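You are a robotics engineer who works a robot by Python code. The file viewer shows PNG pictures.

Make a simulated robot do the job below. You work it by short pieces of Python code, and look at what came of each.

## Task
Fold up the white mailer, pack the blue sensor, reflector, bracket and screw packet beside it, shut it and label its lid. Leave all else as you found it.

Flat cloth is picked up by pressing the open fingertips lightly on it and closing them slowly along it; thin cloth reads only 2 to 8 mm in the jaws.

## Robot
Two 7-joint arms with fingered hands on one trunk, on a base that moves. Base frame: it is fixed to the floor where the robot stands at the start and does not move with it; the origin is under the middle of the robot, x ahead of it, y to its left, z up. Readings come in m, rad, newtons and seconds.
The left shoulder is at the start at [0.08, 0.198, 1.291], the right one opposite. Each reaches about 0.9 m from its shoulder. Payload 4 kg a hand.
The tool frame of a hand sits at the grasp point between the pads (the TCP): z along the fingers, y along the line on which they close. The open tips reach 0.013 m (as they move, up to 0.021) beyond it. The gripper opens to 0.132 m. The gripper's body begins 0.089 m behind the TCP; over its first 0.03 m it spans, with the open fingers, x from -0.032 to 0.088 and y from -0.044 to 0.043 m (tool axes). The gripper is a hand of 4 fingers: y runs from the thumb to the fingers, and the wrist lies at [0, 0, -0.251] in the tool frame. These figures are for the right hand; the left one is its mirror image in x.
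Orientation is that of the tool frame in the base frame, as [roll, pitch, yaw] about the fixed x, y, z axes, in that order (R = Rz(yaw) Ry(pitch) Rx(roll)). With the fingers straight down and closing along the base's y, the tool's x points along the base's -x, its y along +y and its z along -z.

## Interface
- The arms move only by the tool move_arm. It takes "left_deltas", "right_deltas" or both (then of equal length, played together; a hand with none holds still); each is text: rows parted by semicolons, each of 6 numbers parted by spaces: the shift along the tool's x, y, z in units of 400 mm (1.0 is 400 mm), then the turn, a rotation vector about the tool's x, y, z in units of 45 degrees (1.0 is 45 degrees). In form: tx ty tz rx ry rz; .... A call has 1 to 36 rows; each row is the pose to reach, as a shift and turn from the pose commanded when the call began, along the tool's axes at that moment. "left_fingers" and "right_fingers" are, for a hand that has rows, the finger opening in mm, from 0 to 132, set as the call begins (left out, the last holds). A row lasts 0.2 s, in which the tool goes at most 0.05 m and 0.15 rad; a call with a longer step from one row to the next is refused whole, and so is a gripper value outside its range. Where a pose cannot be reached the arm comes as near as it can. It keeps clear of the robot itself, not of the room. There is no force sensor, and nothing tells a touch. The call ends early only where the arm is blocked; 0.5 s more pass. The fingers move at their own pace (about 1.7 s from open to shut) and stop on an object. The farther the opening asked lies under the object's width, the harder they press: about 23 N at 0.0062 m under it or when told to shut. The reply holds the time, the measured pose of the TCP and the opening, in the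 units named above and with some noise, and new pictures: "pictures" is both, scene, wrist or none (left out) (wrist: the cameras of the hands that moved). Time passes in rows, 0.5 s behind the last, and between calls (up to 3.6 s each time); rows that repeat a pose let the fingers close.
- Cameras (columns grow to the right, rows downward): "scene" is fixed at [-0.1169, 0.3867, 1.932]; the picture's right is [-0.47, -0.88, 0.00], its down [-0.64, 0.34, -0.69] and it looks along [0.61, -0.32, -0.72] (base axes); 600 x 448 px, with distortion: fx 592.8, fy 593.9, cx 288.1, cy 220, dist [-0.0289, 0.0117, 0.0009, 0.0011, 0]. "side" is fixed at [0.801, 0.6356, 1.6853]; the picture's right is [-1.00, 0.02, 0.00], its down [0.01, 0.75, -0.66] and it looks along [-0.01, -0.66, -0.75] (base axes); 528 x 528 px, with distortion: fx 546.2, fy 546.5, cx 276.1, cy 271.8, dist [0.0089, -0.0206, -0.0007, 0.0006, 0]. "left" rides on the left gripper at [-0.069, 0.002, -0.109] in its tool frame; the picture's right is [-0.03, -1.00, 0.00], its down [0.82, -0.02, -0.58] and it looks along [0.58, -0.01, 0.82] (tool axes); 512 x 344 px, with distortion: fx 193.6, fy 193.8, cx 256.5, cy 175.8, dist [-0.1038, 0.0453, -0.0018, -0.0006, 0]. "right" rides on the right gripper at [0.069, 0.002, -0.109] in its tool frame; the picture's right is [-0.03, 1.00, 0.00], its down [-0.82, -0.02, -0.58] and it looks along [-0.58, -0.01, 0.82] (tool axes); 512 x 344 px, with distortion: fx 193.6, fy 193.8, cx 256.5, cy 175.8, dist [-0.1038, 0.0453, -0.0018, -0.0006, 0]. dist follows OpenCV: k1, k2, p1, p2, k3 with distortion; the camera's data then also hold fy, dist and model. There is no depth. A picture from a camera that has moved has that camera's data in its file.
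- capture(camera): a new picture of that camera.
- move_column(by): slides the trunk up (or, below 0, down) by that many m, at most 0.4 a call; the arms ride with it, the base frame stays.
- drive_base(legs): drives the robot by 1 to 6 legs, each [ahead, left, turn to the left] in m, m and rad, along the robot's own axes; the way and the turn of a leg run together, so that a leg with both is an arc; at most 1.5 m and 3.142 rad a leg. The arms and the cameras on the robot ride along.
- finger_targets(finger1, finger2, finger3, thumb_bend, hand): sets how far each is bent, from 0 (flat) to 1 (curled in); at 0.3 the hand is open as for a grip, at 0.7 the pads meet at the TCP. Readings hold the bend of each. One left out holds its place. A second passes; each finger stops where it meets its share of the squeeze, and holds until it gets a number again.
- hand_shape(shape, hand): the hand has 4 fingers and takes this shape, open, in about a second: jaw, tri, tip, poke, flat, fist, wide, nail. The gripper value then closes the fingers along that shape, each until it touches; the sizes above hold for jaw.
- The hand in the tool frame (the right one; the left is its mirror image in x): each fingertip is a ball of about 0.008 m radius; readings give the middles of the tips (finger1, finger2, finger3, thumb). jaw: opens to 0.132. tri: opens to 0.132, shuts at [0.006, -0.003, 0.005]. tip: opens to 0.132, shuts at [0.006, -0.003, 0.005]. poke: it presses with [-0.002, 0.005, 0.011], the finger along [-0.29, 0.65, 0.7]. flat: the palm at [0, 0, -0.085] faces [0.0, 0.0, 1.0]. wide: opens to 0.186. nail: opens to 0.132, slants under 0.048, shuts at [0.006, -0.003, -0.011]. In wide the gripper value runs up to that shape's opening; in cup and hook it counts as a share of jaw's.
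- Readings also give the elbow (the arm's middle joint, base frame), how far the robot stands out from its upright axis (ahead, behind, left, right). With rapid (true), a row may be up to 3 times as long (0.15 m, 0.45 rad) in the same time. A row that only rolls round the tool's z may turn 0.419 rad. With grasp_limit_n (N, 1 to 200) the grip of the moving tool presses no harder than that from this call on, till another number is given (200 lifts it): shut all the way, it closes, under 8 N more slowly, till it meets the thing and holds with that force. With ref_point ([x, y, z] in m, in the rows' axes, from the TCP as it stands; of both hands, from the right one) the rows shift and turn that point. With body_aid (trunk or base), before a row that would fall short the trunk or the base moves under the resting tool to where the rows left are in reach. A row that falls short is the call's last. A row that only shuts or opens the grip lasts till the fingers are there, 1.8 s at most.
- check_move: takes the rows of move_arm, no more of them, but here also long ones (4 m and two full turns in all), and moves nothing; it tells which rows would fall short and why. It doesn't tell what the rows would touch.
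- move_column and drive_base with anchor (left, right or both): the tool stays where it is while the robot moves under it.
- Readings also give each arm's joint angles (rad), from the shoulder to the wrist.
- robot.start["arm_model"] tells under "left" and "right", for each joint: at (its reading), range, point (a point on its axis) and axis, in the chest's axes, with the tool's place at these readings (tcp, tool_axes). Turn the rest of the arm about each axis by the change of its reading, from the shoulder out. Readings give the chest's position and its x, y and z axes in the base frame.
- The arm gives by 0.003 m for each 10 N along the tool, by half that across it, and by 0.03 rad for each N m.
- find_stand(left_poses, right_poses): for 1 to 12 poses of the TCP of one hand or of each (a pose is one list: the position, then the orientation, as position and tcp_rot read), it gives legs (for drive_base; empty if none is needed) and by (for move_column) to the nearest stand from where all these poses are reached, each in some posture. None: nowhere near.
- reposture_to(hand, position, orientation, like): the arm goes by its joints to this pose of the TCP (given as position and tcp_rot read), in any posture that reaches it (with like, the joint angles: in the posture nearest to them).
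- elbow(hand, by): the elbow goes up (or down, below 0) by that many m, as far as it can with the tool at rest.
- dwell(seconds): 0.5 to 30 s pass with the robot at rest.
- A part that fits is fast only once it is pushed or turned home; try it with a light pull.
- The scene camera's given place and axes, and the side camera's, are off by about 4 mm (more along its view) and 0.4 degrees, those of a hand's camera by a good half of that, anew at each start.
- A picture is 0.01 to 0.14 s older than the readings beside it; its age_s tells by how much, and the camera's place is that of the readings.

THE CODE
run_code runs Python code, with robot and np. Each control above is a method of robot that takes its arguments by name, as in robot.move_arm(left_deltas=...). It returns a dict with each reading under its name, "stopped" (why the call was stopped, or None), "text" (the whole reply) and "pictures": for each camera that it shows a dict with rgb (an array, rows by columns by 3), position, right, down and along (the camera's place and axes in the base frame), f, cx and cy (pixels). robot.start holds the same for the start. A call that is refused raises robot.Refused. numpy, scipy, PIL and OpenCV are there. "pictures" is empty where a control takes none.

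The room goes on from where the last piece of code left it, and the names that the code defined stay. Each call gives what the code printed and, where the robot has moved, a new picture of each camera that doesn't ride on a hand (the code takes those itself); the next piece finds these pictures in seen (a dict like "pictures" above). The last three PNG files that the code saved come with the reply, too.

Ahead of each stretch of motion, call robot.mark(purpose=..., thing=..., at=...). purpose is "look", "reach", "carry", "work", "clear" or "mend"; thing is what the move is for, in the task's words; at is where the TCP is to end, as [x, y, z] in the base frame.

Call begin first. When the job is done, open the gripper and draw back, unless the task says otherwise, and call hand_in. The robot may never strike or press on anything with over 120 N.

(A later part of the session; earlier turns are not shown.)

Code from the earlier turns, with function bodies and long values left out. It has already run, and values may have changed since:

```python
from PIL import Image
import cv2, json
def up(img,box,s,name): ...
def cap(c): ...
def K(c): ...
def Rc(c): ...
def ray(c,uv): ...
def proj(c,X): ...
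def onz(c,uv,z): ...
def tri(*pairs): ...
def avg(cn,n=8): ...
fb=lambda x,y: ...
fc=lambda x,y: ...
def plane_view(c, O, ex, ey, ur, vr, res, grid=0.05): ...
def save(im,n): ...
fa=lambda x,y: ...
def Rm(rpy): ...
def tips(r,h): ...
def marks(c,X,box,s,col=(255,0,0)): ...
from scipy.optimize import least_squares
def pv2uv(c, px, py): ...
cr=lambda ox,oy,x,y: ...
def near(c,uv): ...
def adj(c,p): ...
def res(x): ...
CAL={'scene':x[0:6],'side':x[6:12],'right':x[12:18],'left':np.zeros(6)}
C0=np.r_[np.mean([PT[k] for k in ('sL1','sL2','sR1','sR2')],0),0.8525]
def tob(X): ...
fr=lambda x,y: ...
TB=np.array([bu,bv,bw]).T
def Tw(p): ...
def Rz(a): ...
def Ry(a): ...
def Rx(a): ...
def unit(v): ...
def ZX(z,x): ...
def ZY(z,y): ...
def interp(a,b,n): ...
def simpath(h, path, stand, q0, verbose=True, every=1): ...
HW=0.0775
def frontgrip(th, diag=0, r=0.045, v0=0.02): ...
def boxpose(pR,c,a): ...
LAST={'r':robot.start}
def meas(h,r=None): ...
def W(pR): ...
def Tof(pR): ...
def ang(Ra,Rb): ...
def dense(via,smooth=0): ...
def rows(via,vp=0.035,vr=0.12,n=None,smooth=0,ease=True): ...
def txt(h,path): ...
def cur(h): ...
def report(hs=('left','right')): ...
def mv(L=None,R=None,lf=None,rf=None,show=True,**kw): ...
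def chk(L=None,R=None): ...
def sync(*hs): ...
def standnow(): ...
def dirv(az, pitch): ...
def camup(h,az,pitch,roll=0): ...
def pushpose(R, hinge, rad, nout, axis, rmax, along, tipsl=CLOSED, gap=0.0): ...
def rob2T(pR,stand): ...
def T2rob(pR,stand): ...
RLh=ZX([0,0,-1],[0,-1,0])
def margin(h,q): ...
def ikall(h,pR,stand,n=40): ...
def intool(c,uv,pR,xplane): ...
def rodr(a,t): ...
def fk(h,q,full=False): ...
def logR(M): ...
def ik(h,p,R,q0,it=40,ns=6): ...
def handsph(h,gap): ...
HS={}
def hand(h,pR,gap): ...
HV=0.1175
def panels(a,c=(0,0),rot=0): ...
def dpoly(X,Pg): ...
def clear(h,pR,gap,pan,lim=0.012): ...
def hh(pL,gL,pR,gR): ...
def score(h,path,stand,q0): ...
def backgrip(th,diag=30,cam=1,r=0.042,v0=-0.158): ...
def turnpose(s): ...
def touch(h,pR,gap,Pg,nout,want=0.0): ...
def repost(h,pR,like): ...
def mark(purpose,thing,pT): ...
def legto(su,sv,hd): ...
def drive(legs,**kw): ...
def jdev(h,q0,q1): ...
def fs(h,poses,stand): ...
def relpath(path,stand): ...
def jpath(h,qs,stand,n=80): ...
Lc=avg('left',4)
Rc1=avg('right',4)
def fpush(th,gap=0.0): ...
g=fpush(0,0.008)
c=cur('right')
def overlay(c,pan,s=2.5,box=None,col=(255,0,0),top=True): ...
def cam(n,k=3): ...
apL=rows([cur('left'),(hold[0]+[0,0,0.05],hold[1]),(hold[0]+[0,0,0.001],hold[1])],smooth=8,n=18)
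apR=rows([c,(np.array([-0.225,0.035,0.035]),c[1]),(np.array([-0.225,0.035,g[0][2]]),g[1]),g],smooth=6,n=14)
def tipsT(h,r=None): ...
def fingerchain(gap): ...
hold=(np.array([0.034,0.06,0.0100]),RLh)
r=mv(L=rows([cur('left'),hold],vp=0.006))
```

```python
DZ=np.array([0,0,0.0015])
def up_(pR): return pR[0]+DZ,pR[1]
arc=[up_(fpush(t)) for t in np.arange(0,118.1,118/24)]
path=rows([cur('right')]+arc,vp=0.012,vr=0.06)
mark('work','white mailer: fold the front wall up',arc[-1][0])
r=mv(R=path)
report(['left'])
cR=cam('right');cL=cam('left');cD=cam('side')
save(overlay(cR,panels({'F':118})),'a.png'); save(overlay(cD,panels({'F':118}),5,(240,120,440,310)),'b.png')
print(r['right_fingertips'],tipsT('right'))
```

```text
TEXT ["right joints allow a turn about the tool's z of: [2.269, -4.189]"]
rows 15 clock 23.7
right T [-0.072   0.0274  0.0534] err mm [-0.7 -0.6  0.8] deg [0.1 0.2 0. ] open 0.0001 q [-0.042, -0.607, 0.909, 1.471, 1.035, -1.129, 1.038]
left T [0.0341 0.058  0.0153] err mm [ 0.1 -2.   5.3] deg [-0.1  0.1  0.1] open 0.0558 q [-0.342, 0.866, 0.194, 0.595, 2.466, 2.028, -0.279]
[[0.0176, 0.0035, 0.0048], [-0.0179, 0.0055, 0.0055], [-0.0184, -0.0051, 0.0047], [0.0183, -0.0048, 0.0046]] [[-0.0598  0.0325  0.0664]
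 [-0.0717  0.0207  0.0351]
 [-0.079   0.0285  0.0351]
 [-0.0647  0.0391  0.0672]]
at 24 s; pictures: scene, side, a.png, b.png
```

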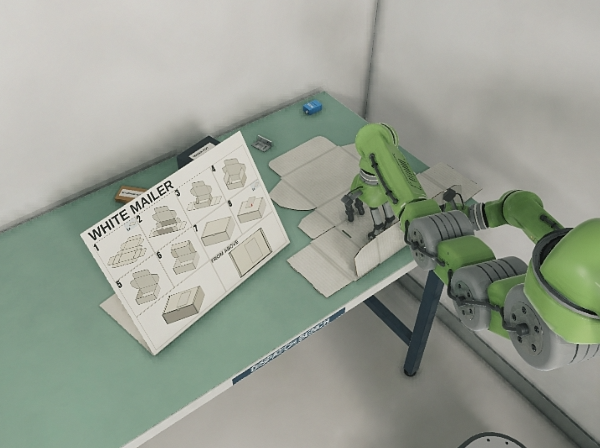

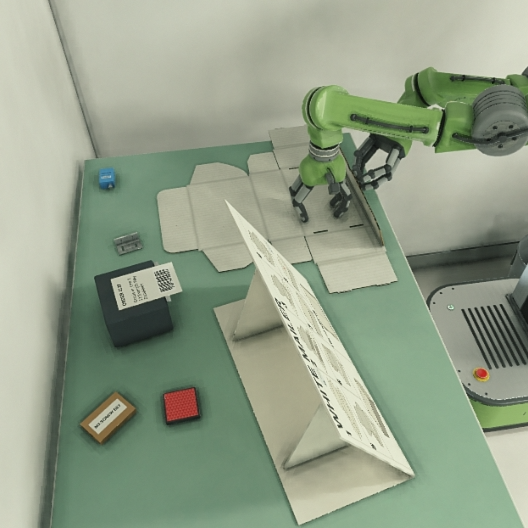

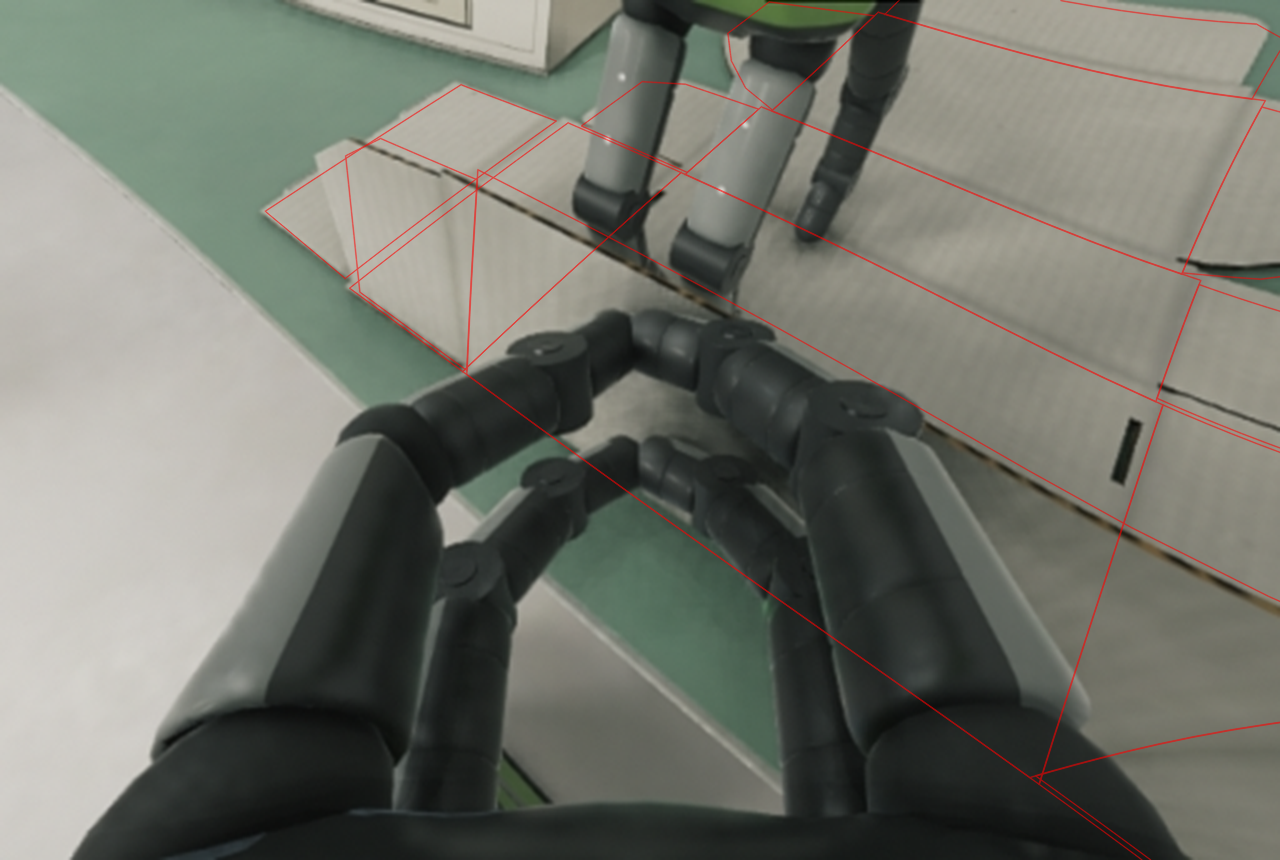

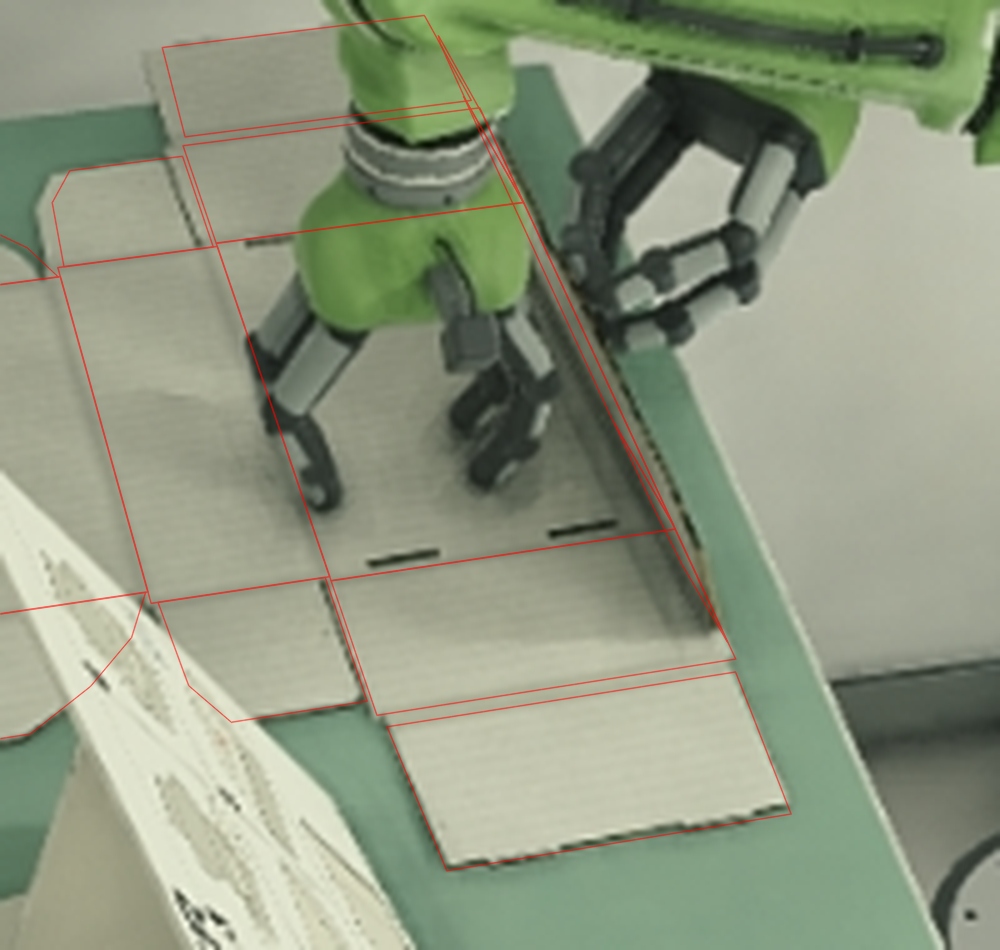

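```python
c=cur('right'); tgt=(np.array([-0.165,0.01,0.05]),c[1])
mark('clear','white mailer: front wall',tgt[0])
r=mv(R=rows([c,tgt],vp=0.02))
cR=cam('right');cL=cam('left');cD=cam('side');cS=cam('scene')
save(overlay(cR,panels({'F':90})),'a.png'); save(overlay(cD,panels({'F':90}),5,(240,120,440,310)),'b.png'); save(overlay(cL,panels({'F':90})),'c.png')
```

```text
TEXT ["right joints allow a turn about the tool's z of: [2.269, -4.014]"]
rows 7 clock 26.1
right T [-0.1646  0.0104  0.0494] err mm [ 0.4  0.4 -0.6] deg [0.1 0.2 0. ] open 0.0001 q [0.049, -0.918, 0.883, 1.742, 1.133, -1.148, 0.911]
at 26 s; pictures: scene, side, a.png, b.png, c.png
```

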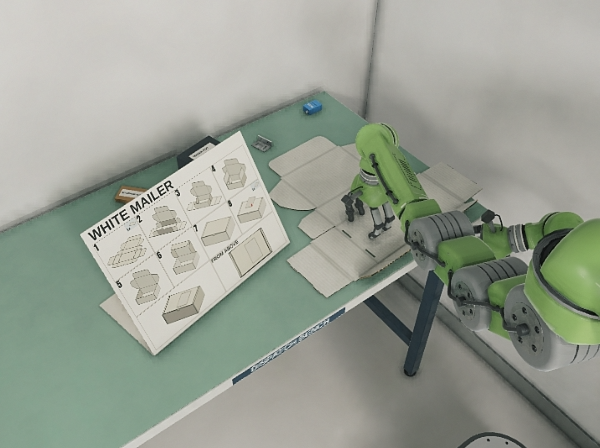

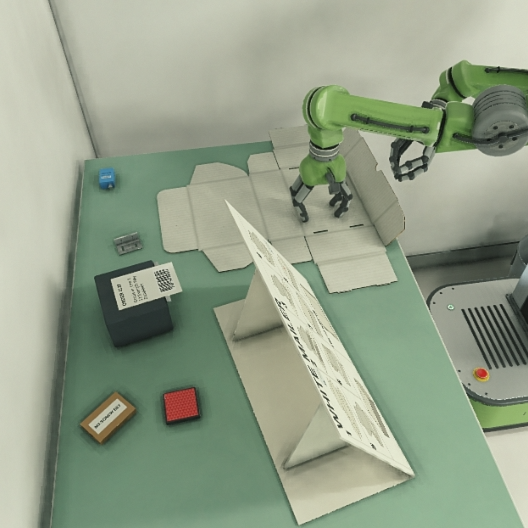

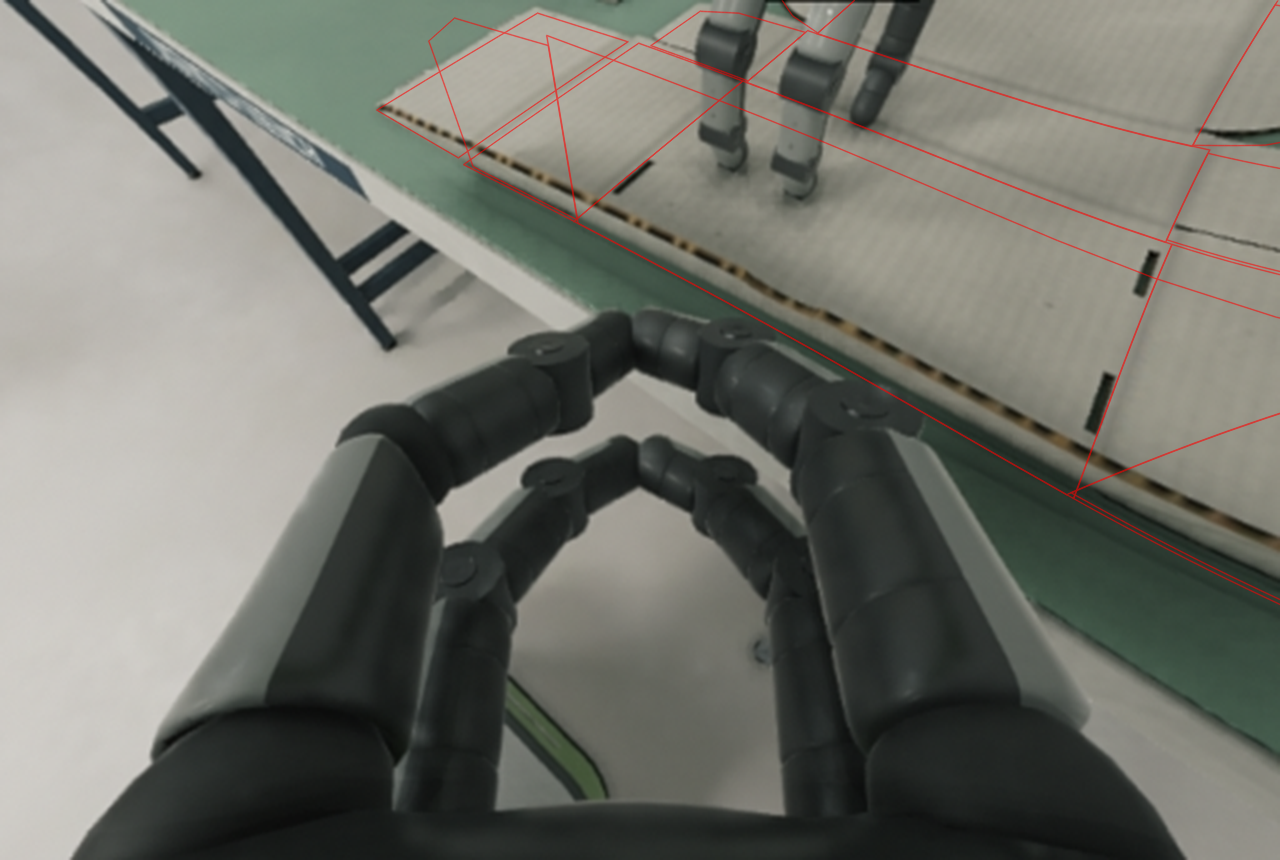

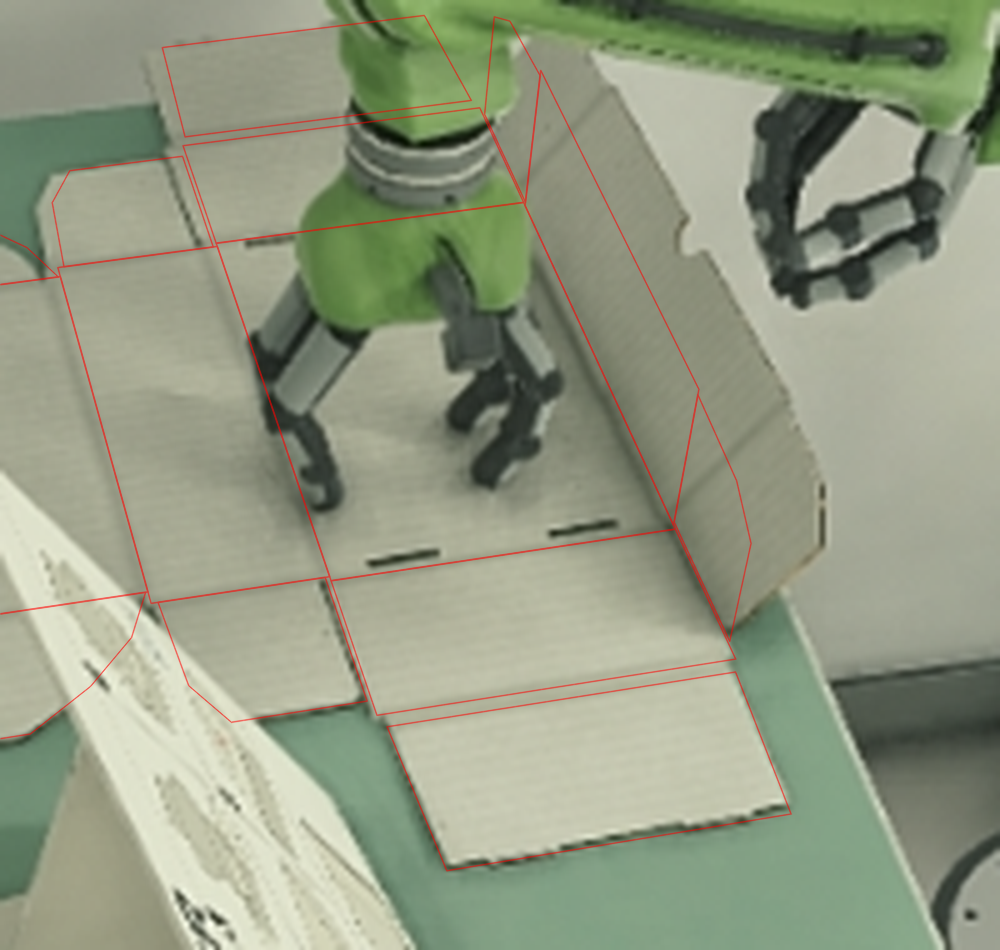

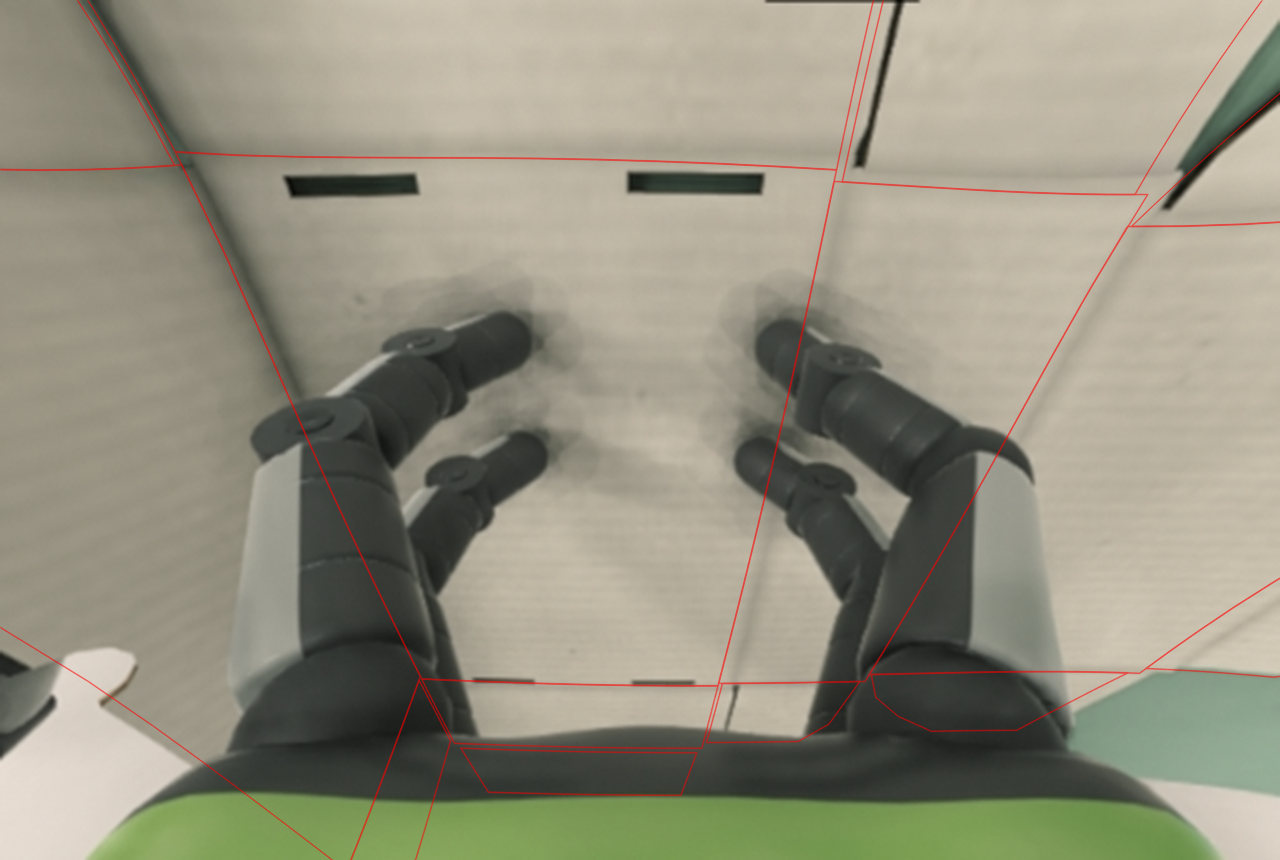

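```python
def frames(a):
    g=lambda k:a.get(k,0); out={}
    def fr_(par,o,ax,t):
        Rr=rodr(np.array(ax,float),np.radians(t)); o=np.array([o[0],o[1],0.]); return (par[0]@Rr,par[1]+par[0]@(o-Rr@o))
    b=(Rz(g('rot'))@Rx(g('rx'))@Ry(g('ry')),np.array([g('cu'),g('cv'),ZM+g('dz')])); out['base']=b
    out['F']=fr_(b,(-HW,0),(0,1,0),g('F')); out['B']=fr_(b,(HW,0),(0,-1,0),g('B'))
    out['lid']=fr_(out['B'],(0.156,0),(0,-1,0),g('lid')); out['tuck']=fr_(out['lid'],(0.304,0),(0,-1,0),g('tuck'))
    for s,n in ((1,'L'),(-1,'R')):
        ax=(s,0,0)
        out['eF'+n]=fr_(out['F'],(0,s*0.115),ax,g('eF'+n)); out['eB'+n]=fr_(out['B'],(0,s*0.115),ax,g('eB'+n))
        out['d'+n]=fr_(out['lid'],(0,s*0.108),ax,g('d'+n)); out['o'+n]=fr_(b,(0,s*HV),ax,g('o'+n))
        out['s'+n]=fr_(out['o'+n],(0,s*0.197),ax,g('i'+n)/2); out['i'+n]=fr_(out['s'+n],(0,s*0.204),ax,g('i'+n)/2)
    return out
rect=lambda u0,u1,v0,v1:[(u0,v0),(u1,v0),(u1,v1),(u0,v1)]
SH={'base':rect(-HW,HW,-HV,HV),'F':rect(-0.156,-HW,-0.115,0.115),'B':rect(HW,0.156,-0.115,0.115),'lid':rect(0.156,0.304,-0.108,0.108),'tuck':[(0.304,-0.103),(0.362,-0.103),(0.377,-0.088),(0.377,0.088),(0.362,0.103),(0.304,0.103)]}
for s,n in ((1,'L'),(-1,'R')):
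    for su,nm in ((-1,'eF'),(1,'eB')): SH[nm+n]=[(su*u,s*v) for u,v in [(0.0795,0.115),(0.154,0.115),(0.151,0.166),(0.138,0.189),(0.0805,0.189)]]
    SH['d'+n]=[(u,s*v) for u,v in [(0.157,0.108),(0.298,0.108),(0.274,0.178),(0.219,0.178),(0.19,0.157),(0.168,0.133)]]
    SH['o'+n]=rect(-0.0775,0.0775,s*HV,s*0.197); SH['i'+n]=[(-0.075,s*0.204),(0.075,s*0.204),(0.071,s*0.282),(-0.071,s*0.282)]
ZM=0.0
def panels(a,c=None,rot=None):
    a=dict(a)
    if c is not None: a.update(cu=c[0],cv=c[1],rot=rot or 0)
    F=frames(a); return {n:np.c_[np.array(SH[n],float),np.zeros(len(SH[n]))]@F[n][0].T+F[n][1] for n in SH}
def pt(a,n,u,v,w=0): F=frames(a)[n]; return F[0]@[u,v,w]+F[1]
def pix(p,s,box=(0,0)): return np.array([(p[0]+.5)/s-.5+box[0],(p[1]+.5)/s-.5+box[1]])
def fit(a0,free,obs,prior=None):
    # obs: (cam,uv,panel,(u,v[,w])) or (cam,uv,panel,(u,v),(u2,v2)) for a point on an edge
    def A(x): a=dict(a0); a.update(zip(free,x)); return a
    def res(x):
        a=A(x); r=[]
        for o in obs:
            o_,d=ray(o[0],o[1]); o_=TB.T@(o_-C0); d=TB.T@d; X=pt(a,o[2],*o[3])
            dist=np.linalg.norm(X-o_); sg=0.0012+0.0008*dist
            if len(o)==4: r+=list(np.cross(d,X-o_)/sg)
            else: n=unit(np.cross(d,pt(a,o[2],*o[4])-X)); r.append(n@(X-o_)/sg)
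        r+=[(x[i]-a0.get(k,0))/(0.1 if k in('cu','cv','dz') else 100) for i,k in enumerate(free)]
        return np.array(r)
    s=least_squares(res,[a0.get(k,0) for k in free],x_scale=[0.001 if k in('cu','cv','dz') else 1 for k in free])
    sd=np.sqrt(np.diag(np.linalg.inv(s.jac.T@s.jac)))
    print({k:(round(v,4),round(e,4)) for k,v,e in zip(free,s.x.tolist(),sd.tolist())},'rms %.2f max %.2f'%(np.sqrt(np.mean(s.fun**2)),np.abs(s.fun).max())); return A(s.x.tolist())
SL={'L1':(0.0405,0.112,0.001),'L2':(-0.0405,0.112,0.001),'R1':(0.0405,-0.112,0.001),'R2':(-0.0405,-0.112,0.001)}
bD=(240,120)
obs=[(cD,pix((404,557),5,bD),'base',SL['L1']),(cD,pix((583,528),5,bD),'base',SL['L2']),
(cD,pix((822,483),5,bD),'eFL',(-0.151,0.166)),(cD,pix((824,548),5,bD),'eFL',(-0.138,0.189)),(cD,pix((677,232),5,bD),'F',(-0.146,0)),
(cL,pix((696,183),2.5),'base',SL['L1']),(cL,pix((352,185),2.5),'base',SL['L2']),(cL,pix((663,683),2.5),'base',SL['R1']),(cL,pix((504,681),2.5),'base',SL['R2']),
(cR,pix((1146,273),2.5),'base',SL['R1']),(cR,pix((1101,401),2.5),'base',SL['R2']),(cR,pix((633,177),2.5),'base',SL['L2']),
(cR,pix((945,380),2.5),'F',(-0.156,0.1),(-0.156,-0.1)),(cR,pix((1225,520),2.5),'F',(-0.156,0.1),(-0.156,-0.1))]
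BX=fit({'F':60},['cu','cv','rot','dz','F'],obs)
```

```text
{'cu': (0.0057, 0.0006), 'cv': (-0.0001, 0.0006), 'rot': (1.1201, 0.256), 'dz': (0.0002, 0.0007), 'F': (53.1621, 0.7718)} rms 0.56 max 2.74
at 26 s; pictures: none, as the robot has not moved
```

```python
def inbox(pR,a=None):
    a=a or BX; return boxpose(pR,(a['cu'],a['cv']),a['rot'])
def fp2(th):
    p,R=fpush(th); return inbox((p+[0,0,0.0012],R))
arc=[fp2(t) for t in np.arange(60,104.1,4)]
mark('work','white mailer: crease the front wall',fp2(120)[0])
report(['left'])
r=mv(R=rows([cur('right')]+arc,vp=0.012,vr=0.06,smooth=2)); report(['left'])
cR=cam('right');cL=cam('left');cD=cam('side')
save(overlay(cR,panels({**BX,'F':104})),'a.png'); save(overlay(cL,panels({**BX,'F':104})),'b.png')
```

```text
left T [0.0336 0.058  0.0155] err mm [-0.4 -2.   5.5] deg [-0.1 -0.   0.1] open 0.0557 q [-0.342, 0.862, 0.195, 0.597, 2.464, 2.028, -0.279]
TEXT ["right joints allow a turn about the tool's z of: [2.269, -4.014]"]
rows 10 clock 28.6
right T [-0.0791  0.0273  0.0543] err mm [ 0.9  1.1 -0.2] deg [ 0.2 -0.3 -0.1] open 0.0001 q [-0.021, -0.627, 0.885, 1.491, 1.105, -1.107, 0.953]
left T [0.0341 0.0592 0.0149] err mm [ 0.1 -0.8  4.9] deg [0.1 0.1 0.1] open 0.0559 q [-0.344, 0.867, 0.194, 0.592, 2.464, 2.03, -0.279]
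at 29 s; pictures: scene, side, a.png, b.png
```

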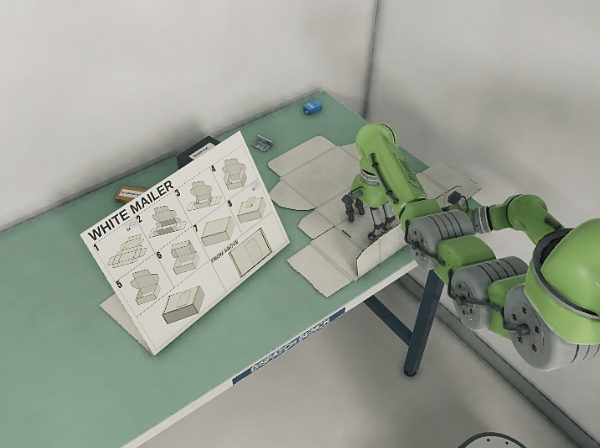

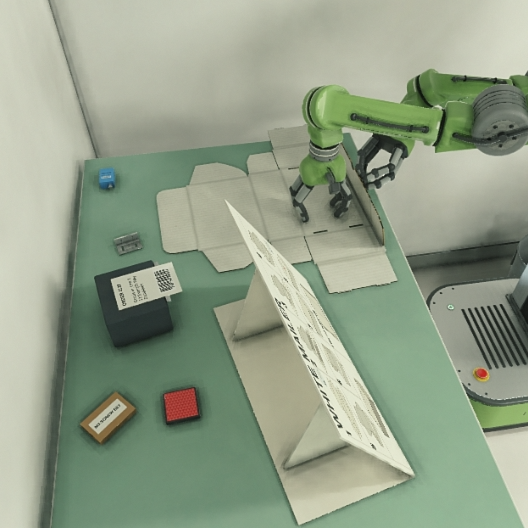

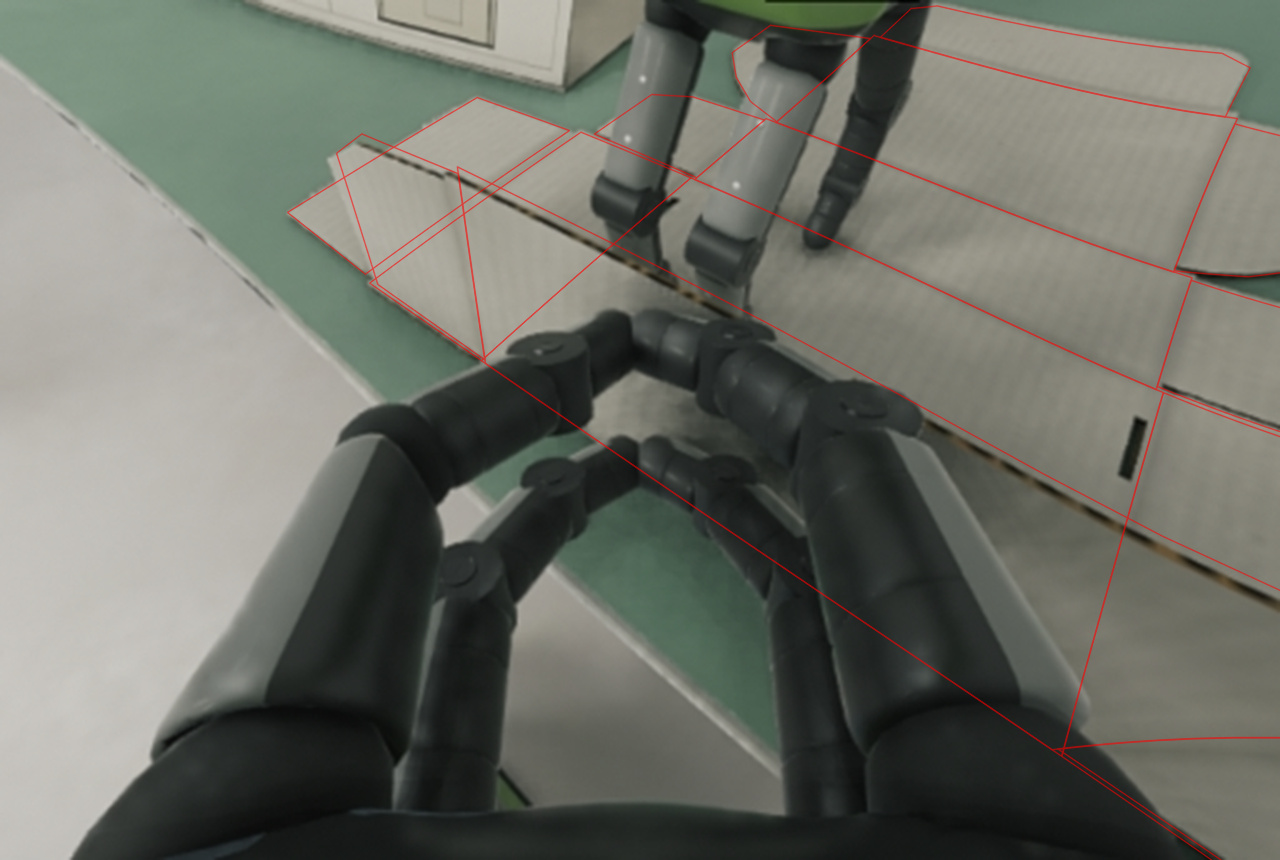

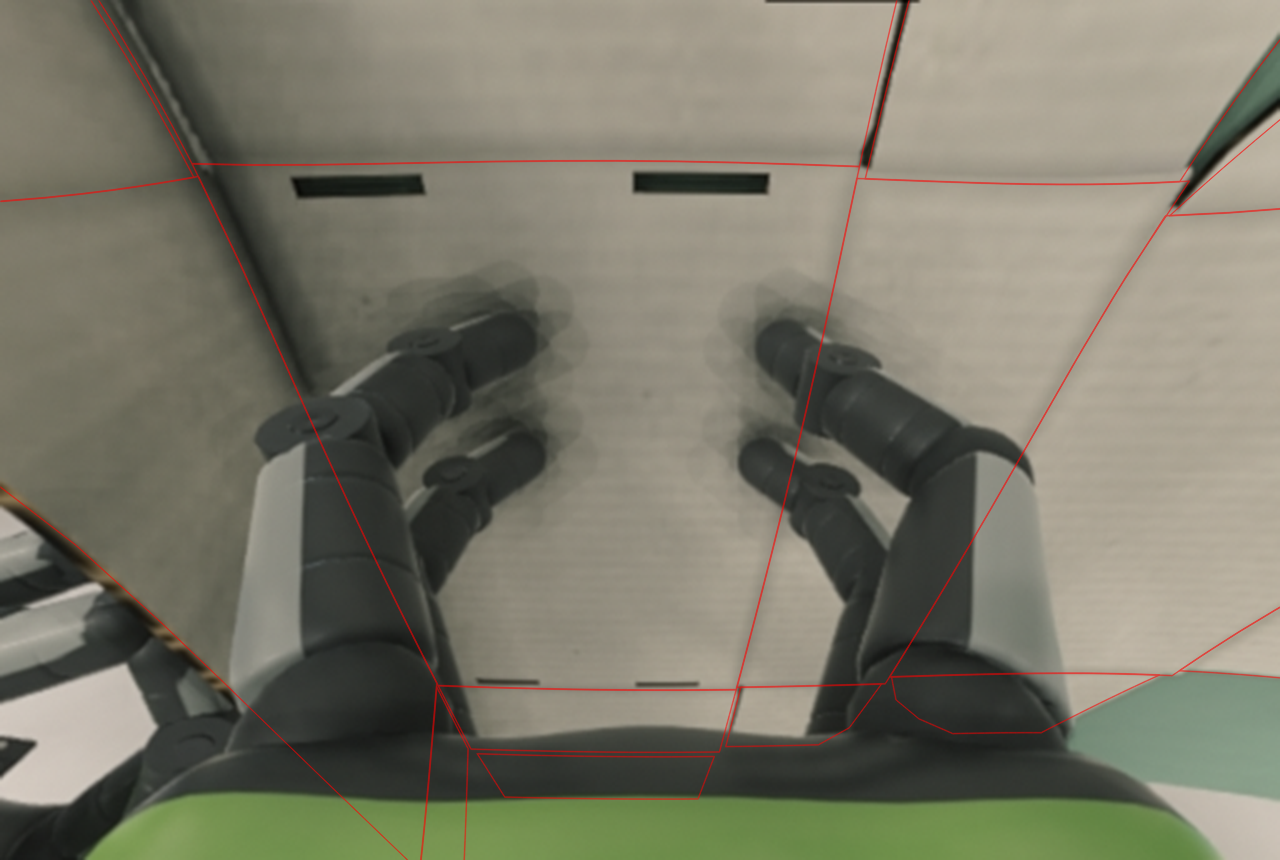

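```python
BX['cu']+=0.001
arc=[fp2(t) for t in np.arange(108,124.1,4)]
r=mv(R=rows([cur('right')]+arc,vp=0.007,vr=0.06)); report(['left'])
cR=cam('right');cL=cam('left');cD=cam('side')
save(overlay(cR,panels({**BX,'F':124})),'a.png'); save(overlay(cL,panels({**BX,'F':124})),'b.png'); print(r['right_fingertips'],r['left_fingertips'])
```

```text
TEXT ["right joints allow a turn about the tool's z of: [2.269, -4.189]"]
rows 5 clock 30.0
right T [-0.0616  0.0263  0.0519] err mm [ 0.2 -0.2 -0.1] deg [ 0.3  0.  -0.1] open 0.0001 q [-0.031, -0.562, 0.915, 1.422, 1.056, -1.164, 1.031]
left T [0.0332 0.0585 0.0155] err mm [-0.8 -1.5  5.5] deg [-0.2 -0.3  0.1] open 0.0551 q [-0.342, 0.857, 0.199, 0.602, 2.466, 2.028, -0.279]
[[0.0176, 0.0035, 0.0048], [-0.0184, 0.0037, 0.0049], [-0.0184, -0.0051, 0.0047], [0.0183, -0.0048, 0.0046]] [[-0.0177, 0.0366, 0.0054], [0.0181, 0.0347, 0.005], [0.0183, -0.0361, 0.0057], [-0.0184, -0.0362, 0.0044]]
at 30 s; pictures: scene, side, a.png, b.png
```

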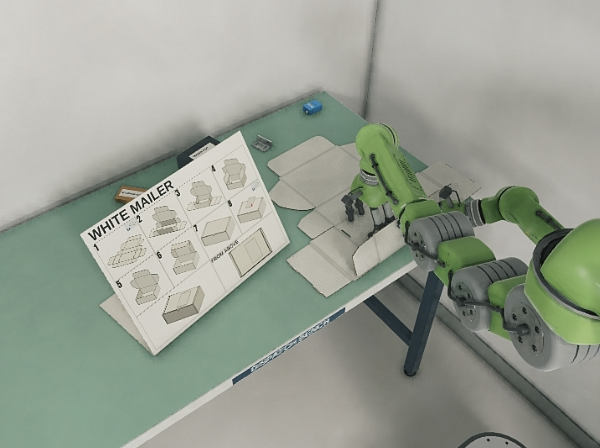

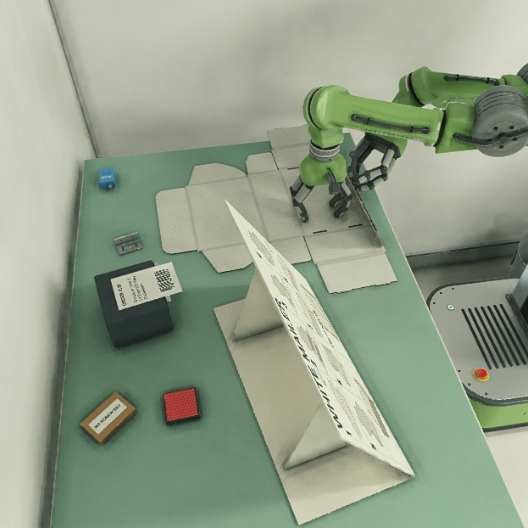

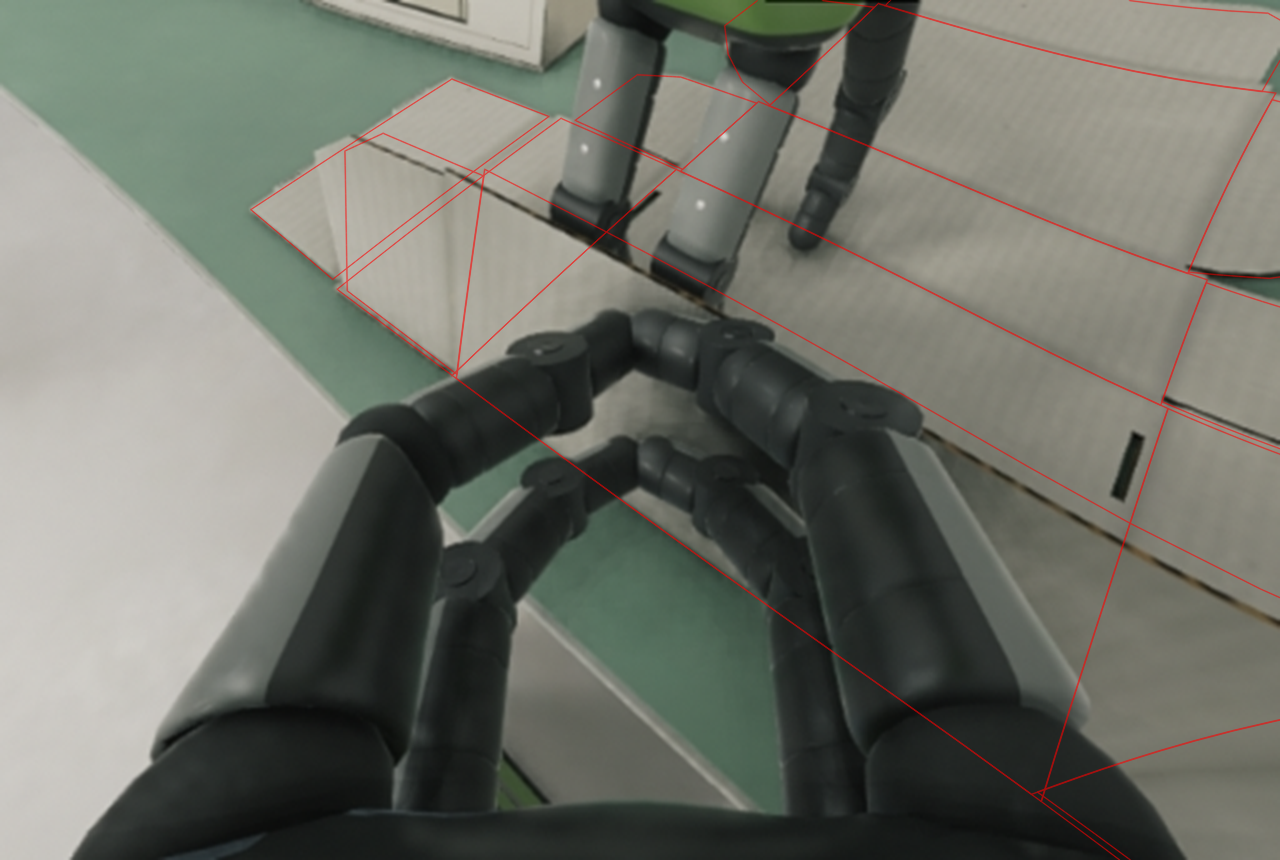

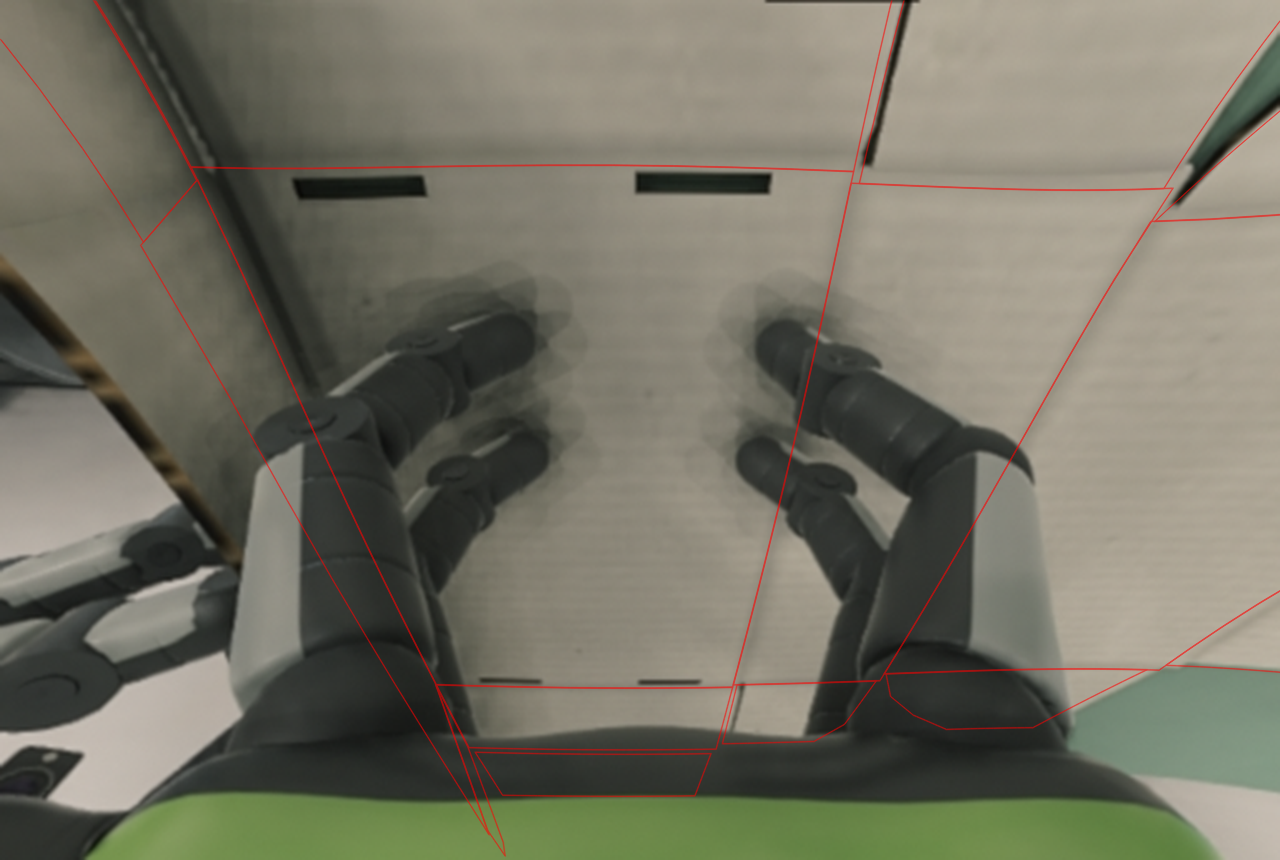

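```python
obs=[(cL,pix((703,183),2.5),'base',SL['L1']),(cL,pix((359,187),2.5),'base',SL['L2']),(cL,pix((670,682),2.5),'base',SL['R1']),(cL,pix((511,681),2.5),'base',SL['R2']),
(cR,pix((1128,466),2.5),'base',SL['R1']),(cR,pix((560,220),2.5),'F',(-0.156,0.1),(-0.156,-0.1)),(cR,pix((1200,572),2.5),'F',(-0.156,0.1),(-0.156,-0.1)),(cL,pix((110,395),2.5),'F',(-0.156,0.1),(-0.156,-0.1)),(cR,pix((445,172),2.5),'F',(-0.156,0.115))]
BX=fit({**BX,'F':115},['cu','cv','rot','F'],obs)
def tobox(pR,a): R_=Rz(-a['rot']); return R_@(pR[0]-[a['cu'],a['cv'],0]),R_@pR[1]
Lb=tobox(cur('left'),BX)
tgtB={**BX,'cu':-0.042,'cv':-0.03,'rot':0}
Lt=inbox(Lb,tgtB); c=cur('right'); Rt=(np.array([-0.195,0.035,0.05]),camup('right',30,25))
pR_=rows([c,Rt],vp=0.02); pL_=[cur('left')]*4+rows([cur('left'),Lt],vp=0.012)
print(chk(L=pL_,R=pR_+[Rt]*(len(pL_)-len(pR_))) if len(pL_)>=len(pR_) else (len(pL_),len(pR_)))
mark('work','white mailer: draw the blank nearer',Lt[0])
r=mv(L=pL_,R=pR_)
cR=cam('right');cL=cam('left');cD=cam('side')
BX.update(tgtB,F=58)
save(overlay(cR,panels(BX)),'a.png'); save(overlay(cD,panels(BX),5,(240,110,440,310)),'b.png'); save(overlay(cL,panels(BX)),'c.png')
```

```text
{'cu': (0.0091, 0.0006), 'cv': (0.0014, 0.0007), 'rot': (1.645, 0.2835), 'F': (114.0879, 0.894)} rms 0.48 max 1.16
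every row is in reach
left fingertips at the last pose, as now bent (base frame): [[0.608, -0.285, 0.859], [0.615, -0.32, 0.859], [0.685, -0.309, 0.858], [0.679, -0.274, 0.859]]
right fingertips at the last pose, as now bent (base frame): [[0.482, -0.317, 0.916], [0.471, -0.327, 0.883], [0.465, -0.32, 0.883], [0.476, -0.31, 0.916]]
TEXT ["left joints allow a turn about the tool's z of: [2.793, -3.316]", "right joints allow a turn about the tool's z of: [1.92, -4.189]"]
rows 11 clock 32.7
left T [-0.0166  0.0288  0.0147] err mm [-1.2  0.9  4.7] deg [ 0.2 -0.3  0.3] open 0.0564 q [-0.429, 0.614, 0.426, 0.728, 2.361, 2.199, -0.319]
right T [-0.1954  0.0365  0.0484] err mm [-0.4  1.5 -1.6] deg [ 0.1 -0.2  0.3] open 0.0001 q [-0.225, -1.0, 0.703, 1.925, 0.773, -0.696, 1.087]
at 33 s; pictures: scene, side, a.png, b.png, c.png
```

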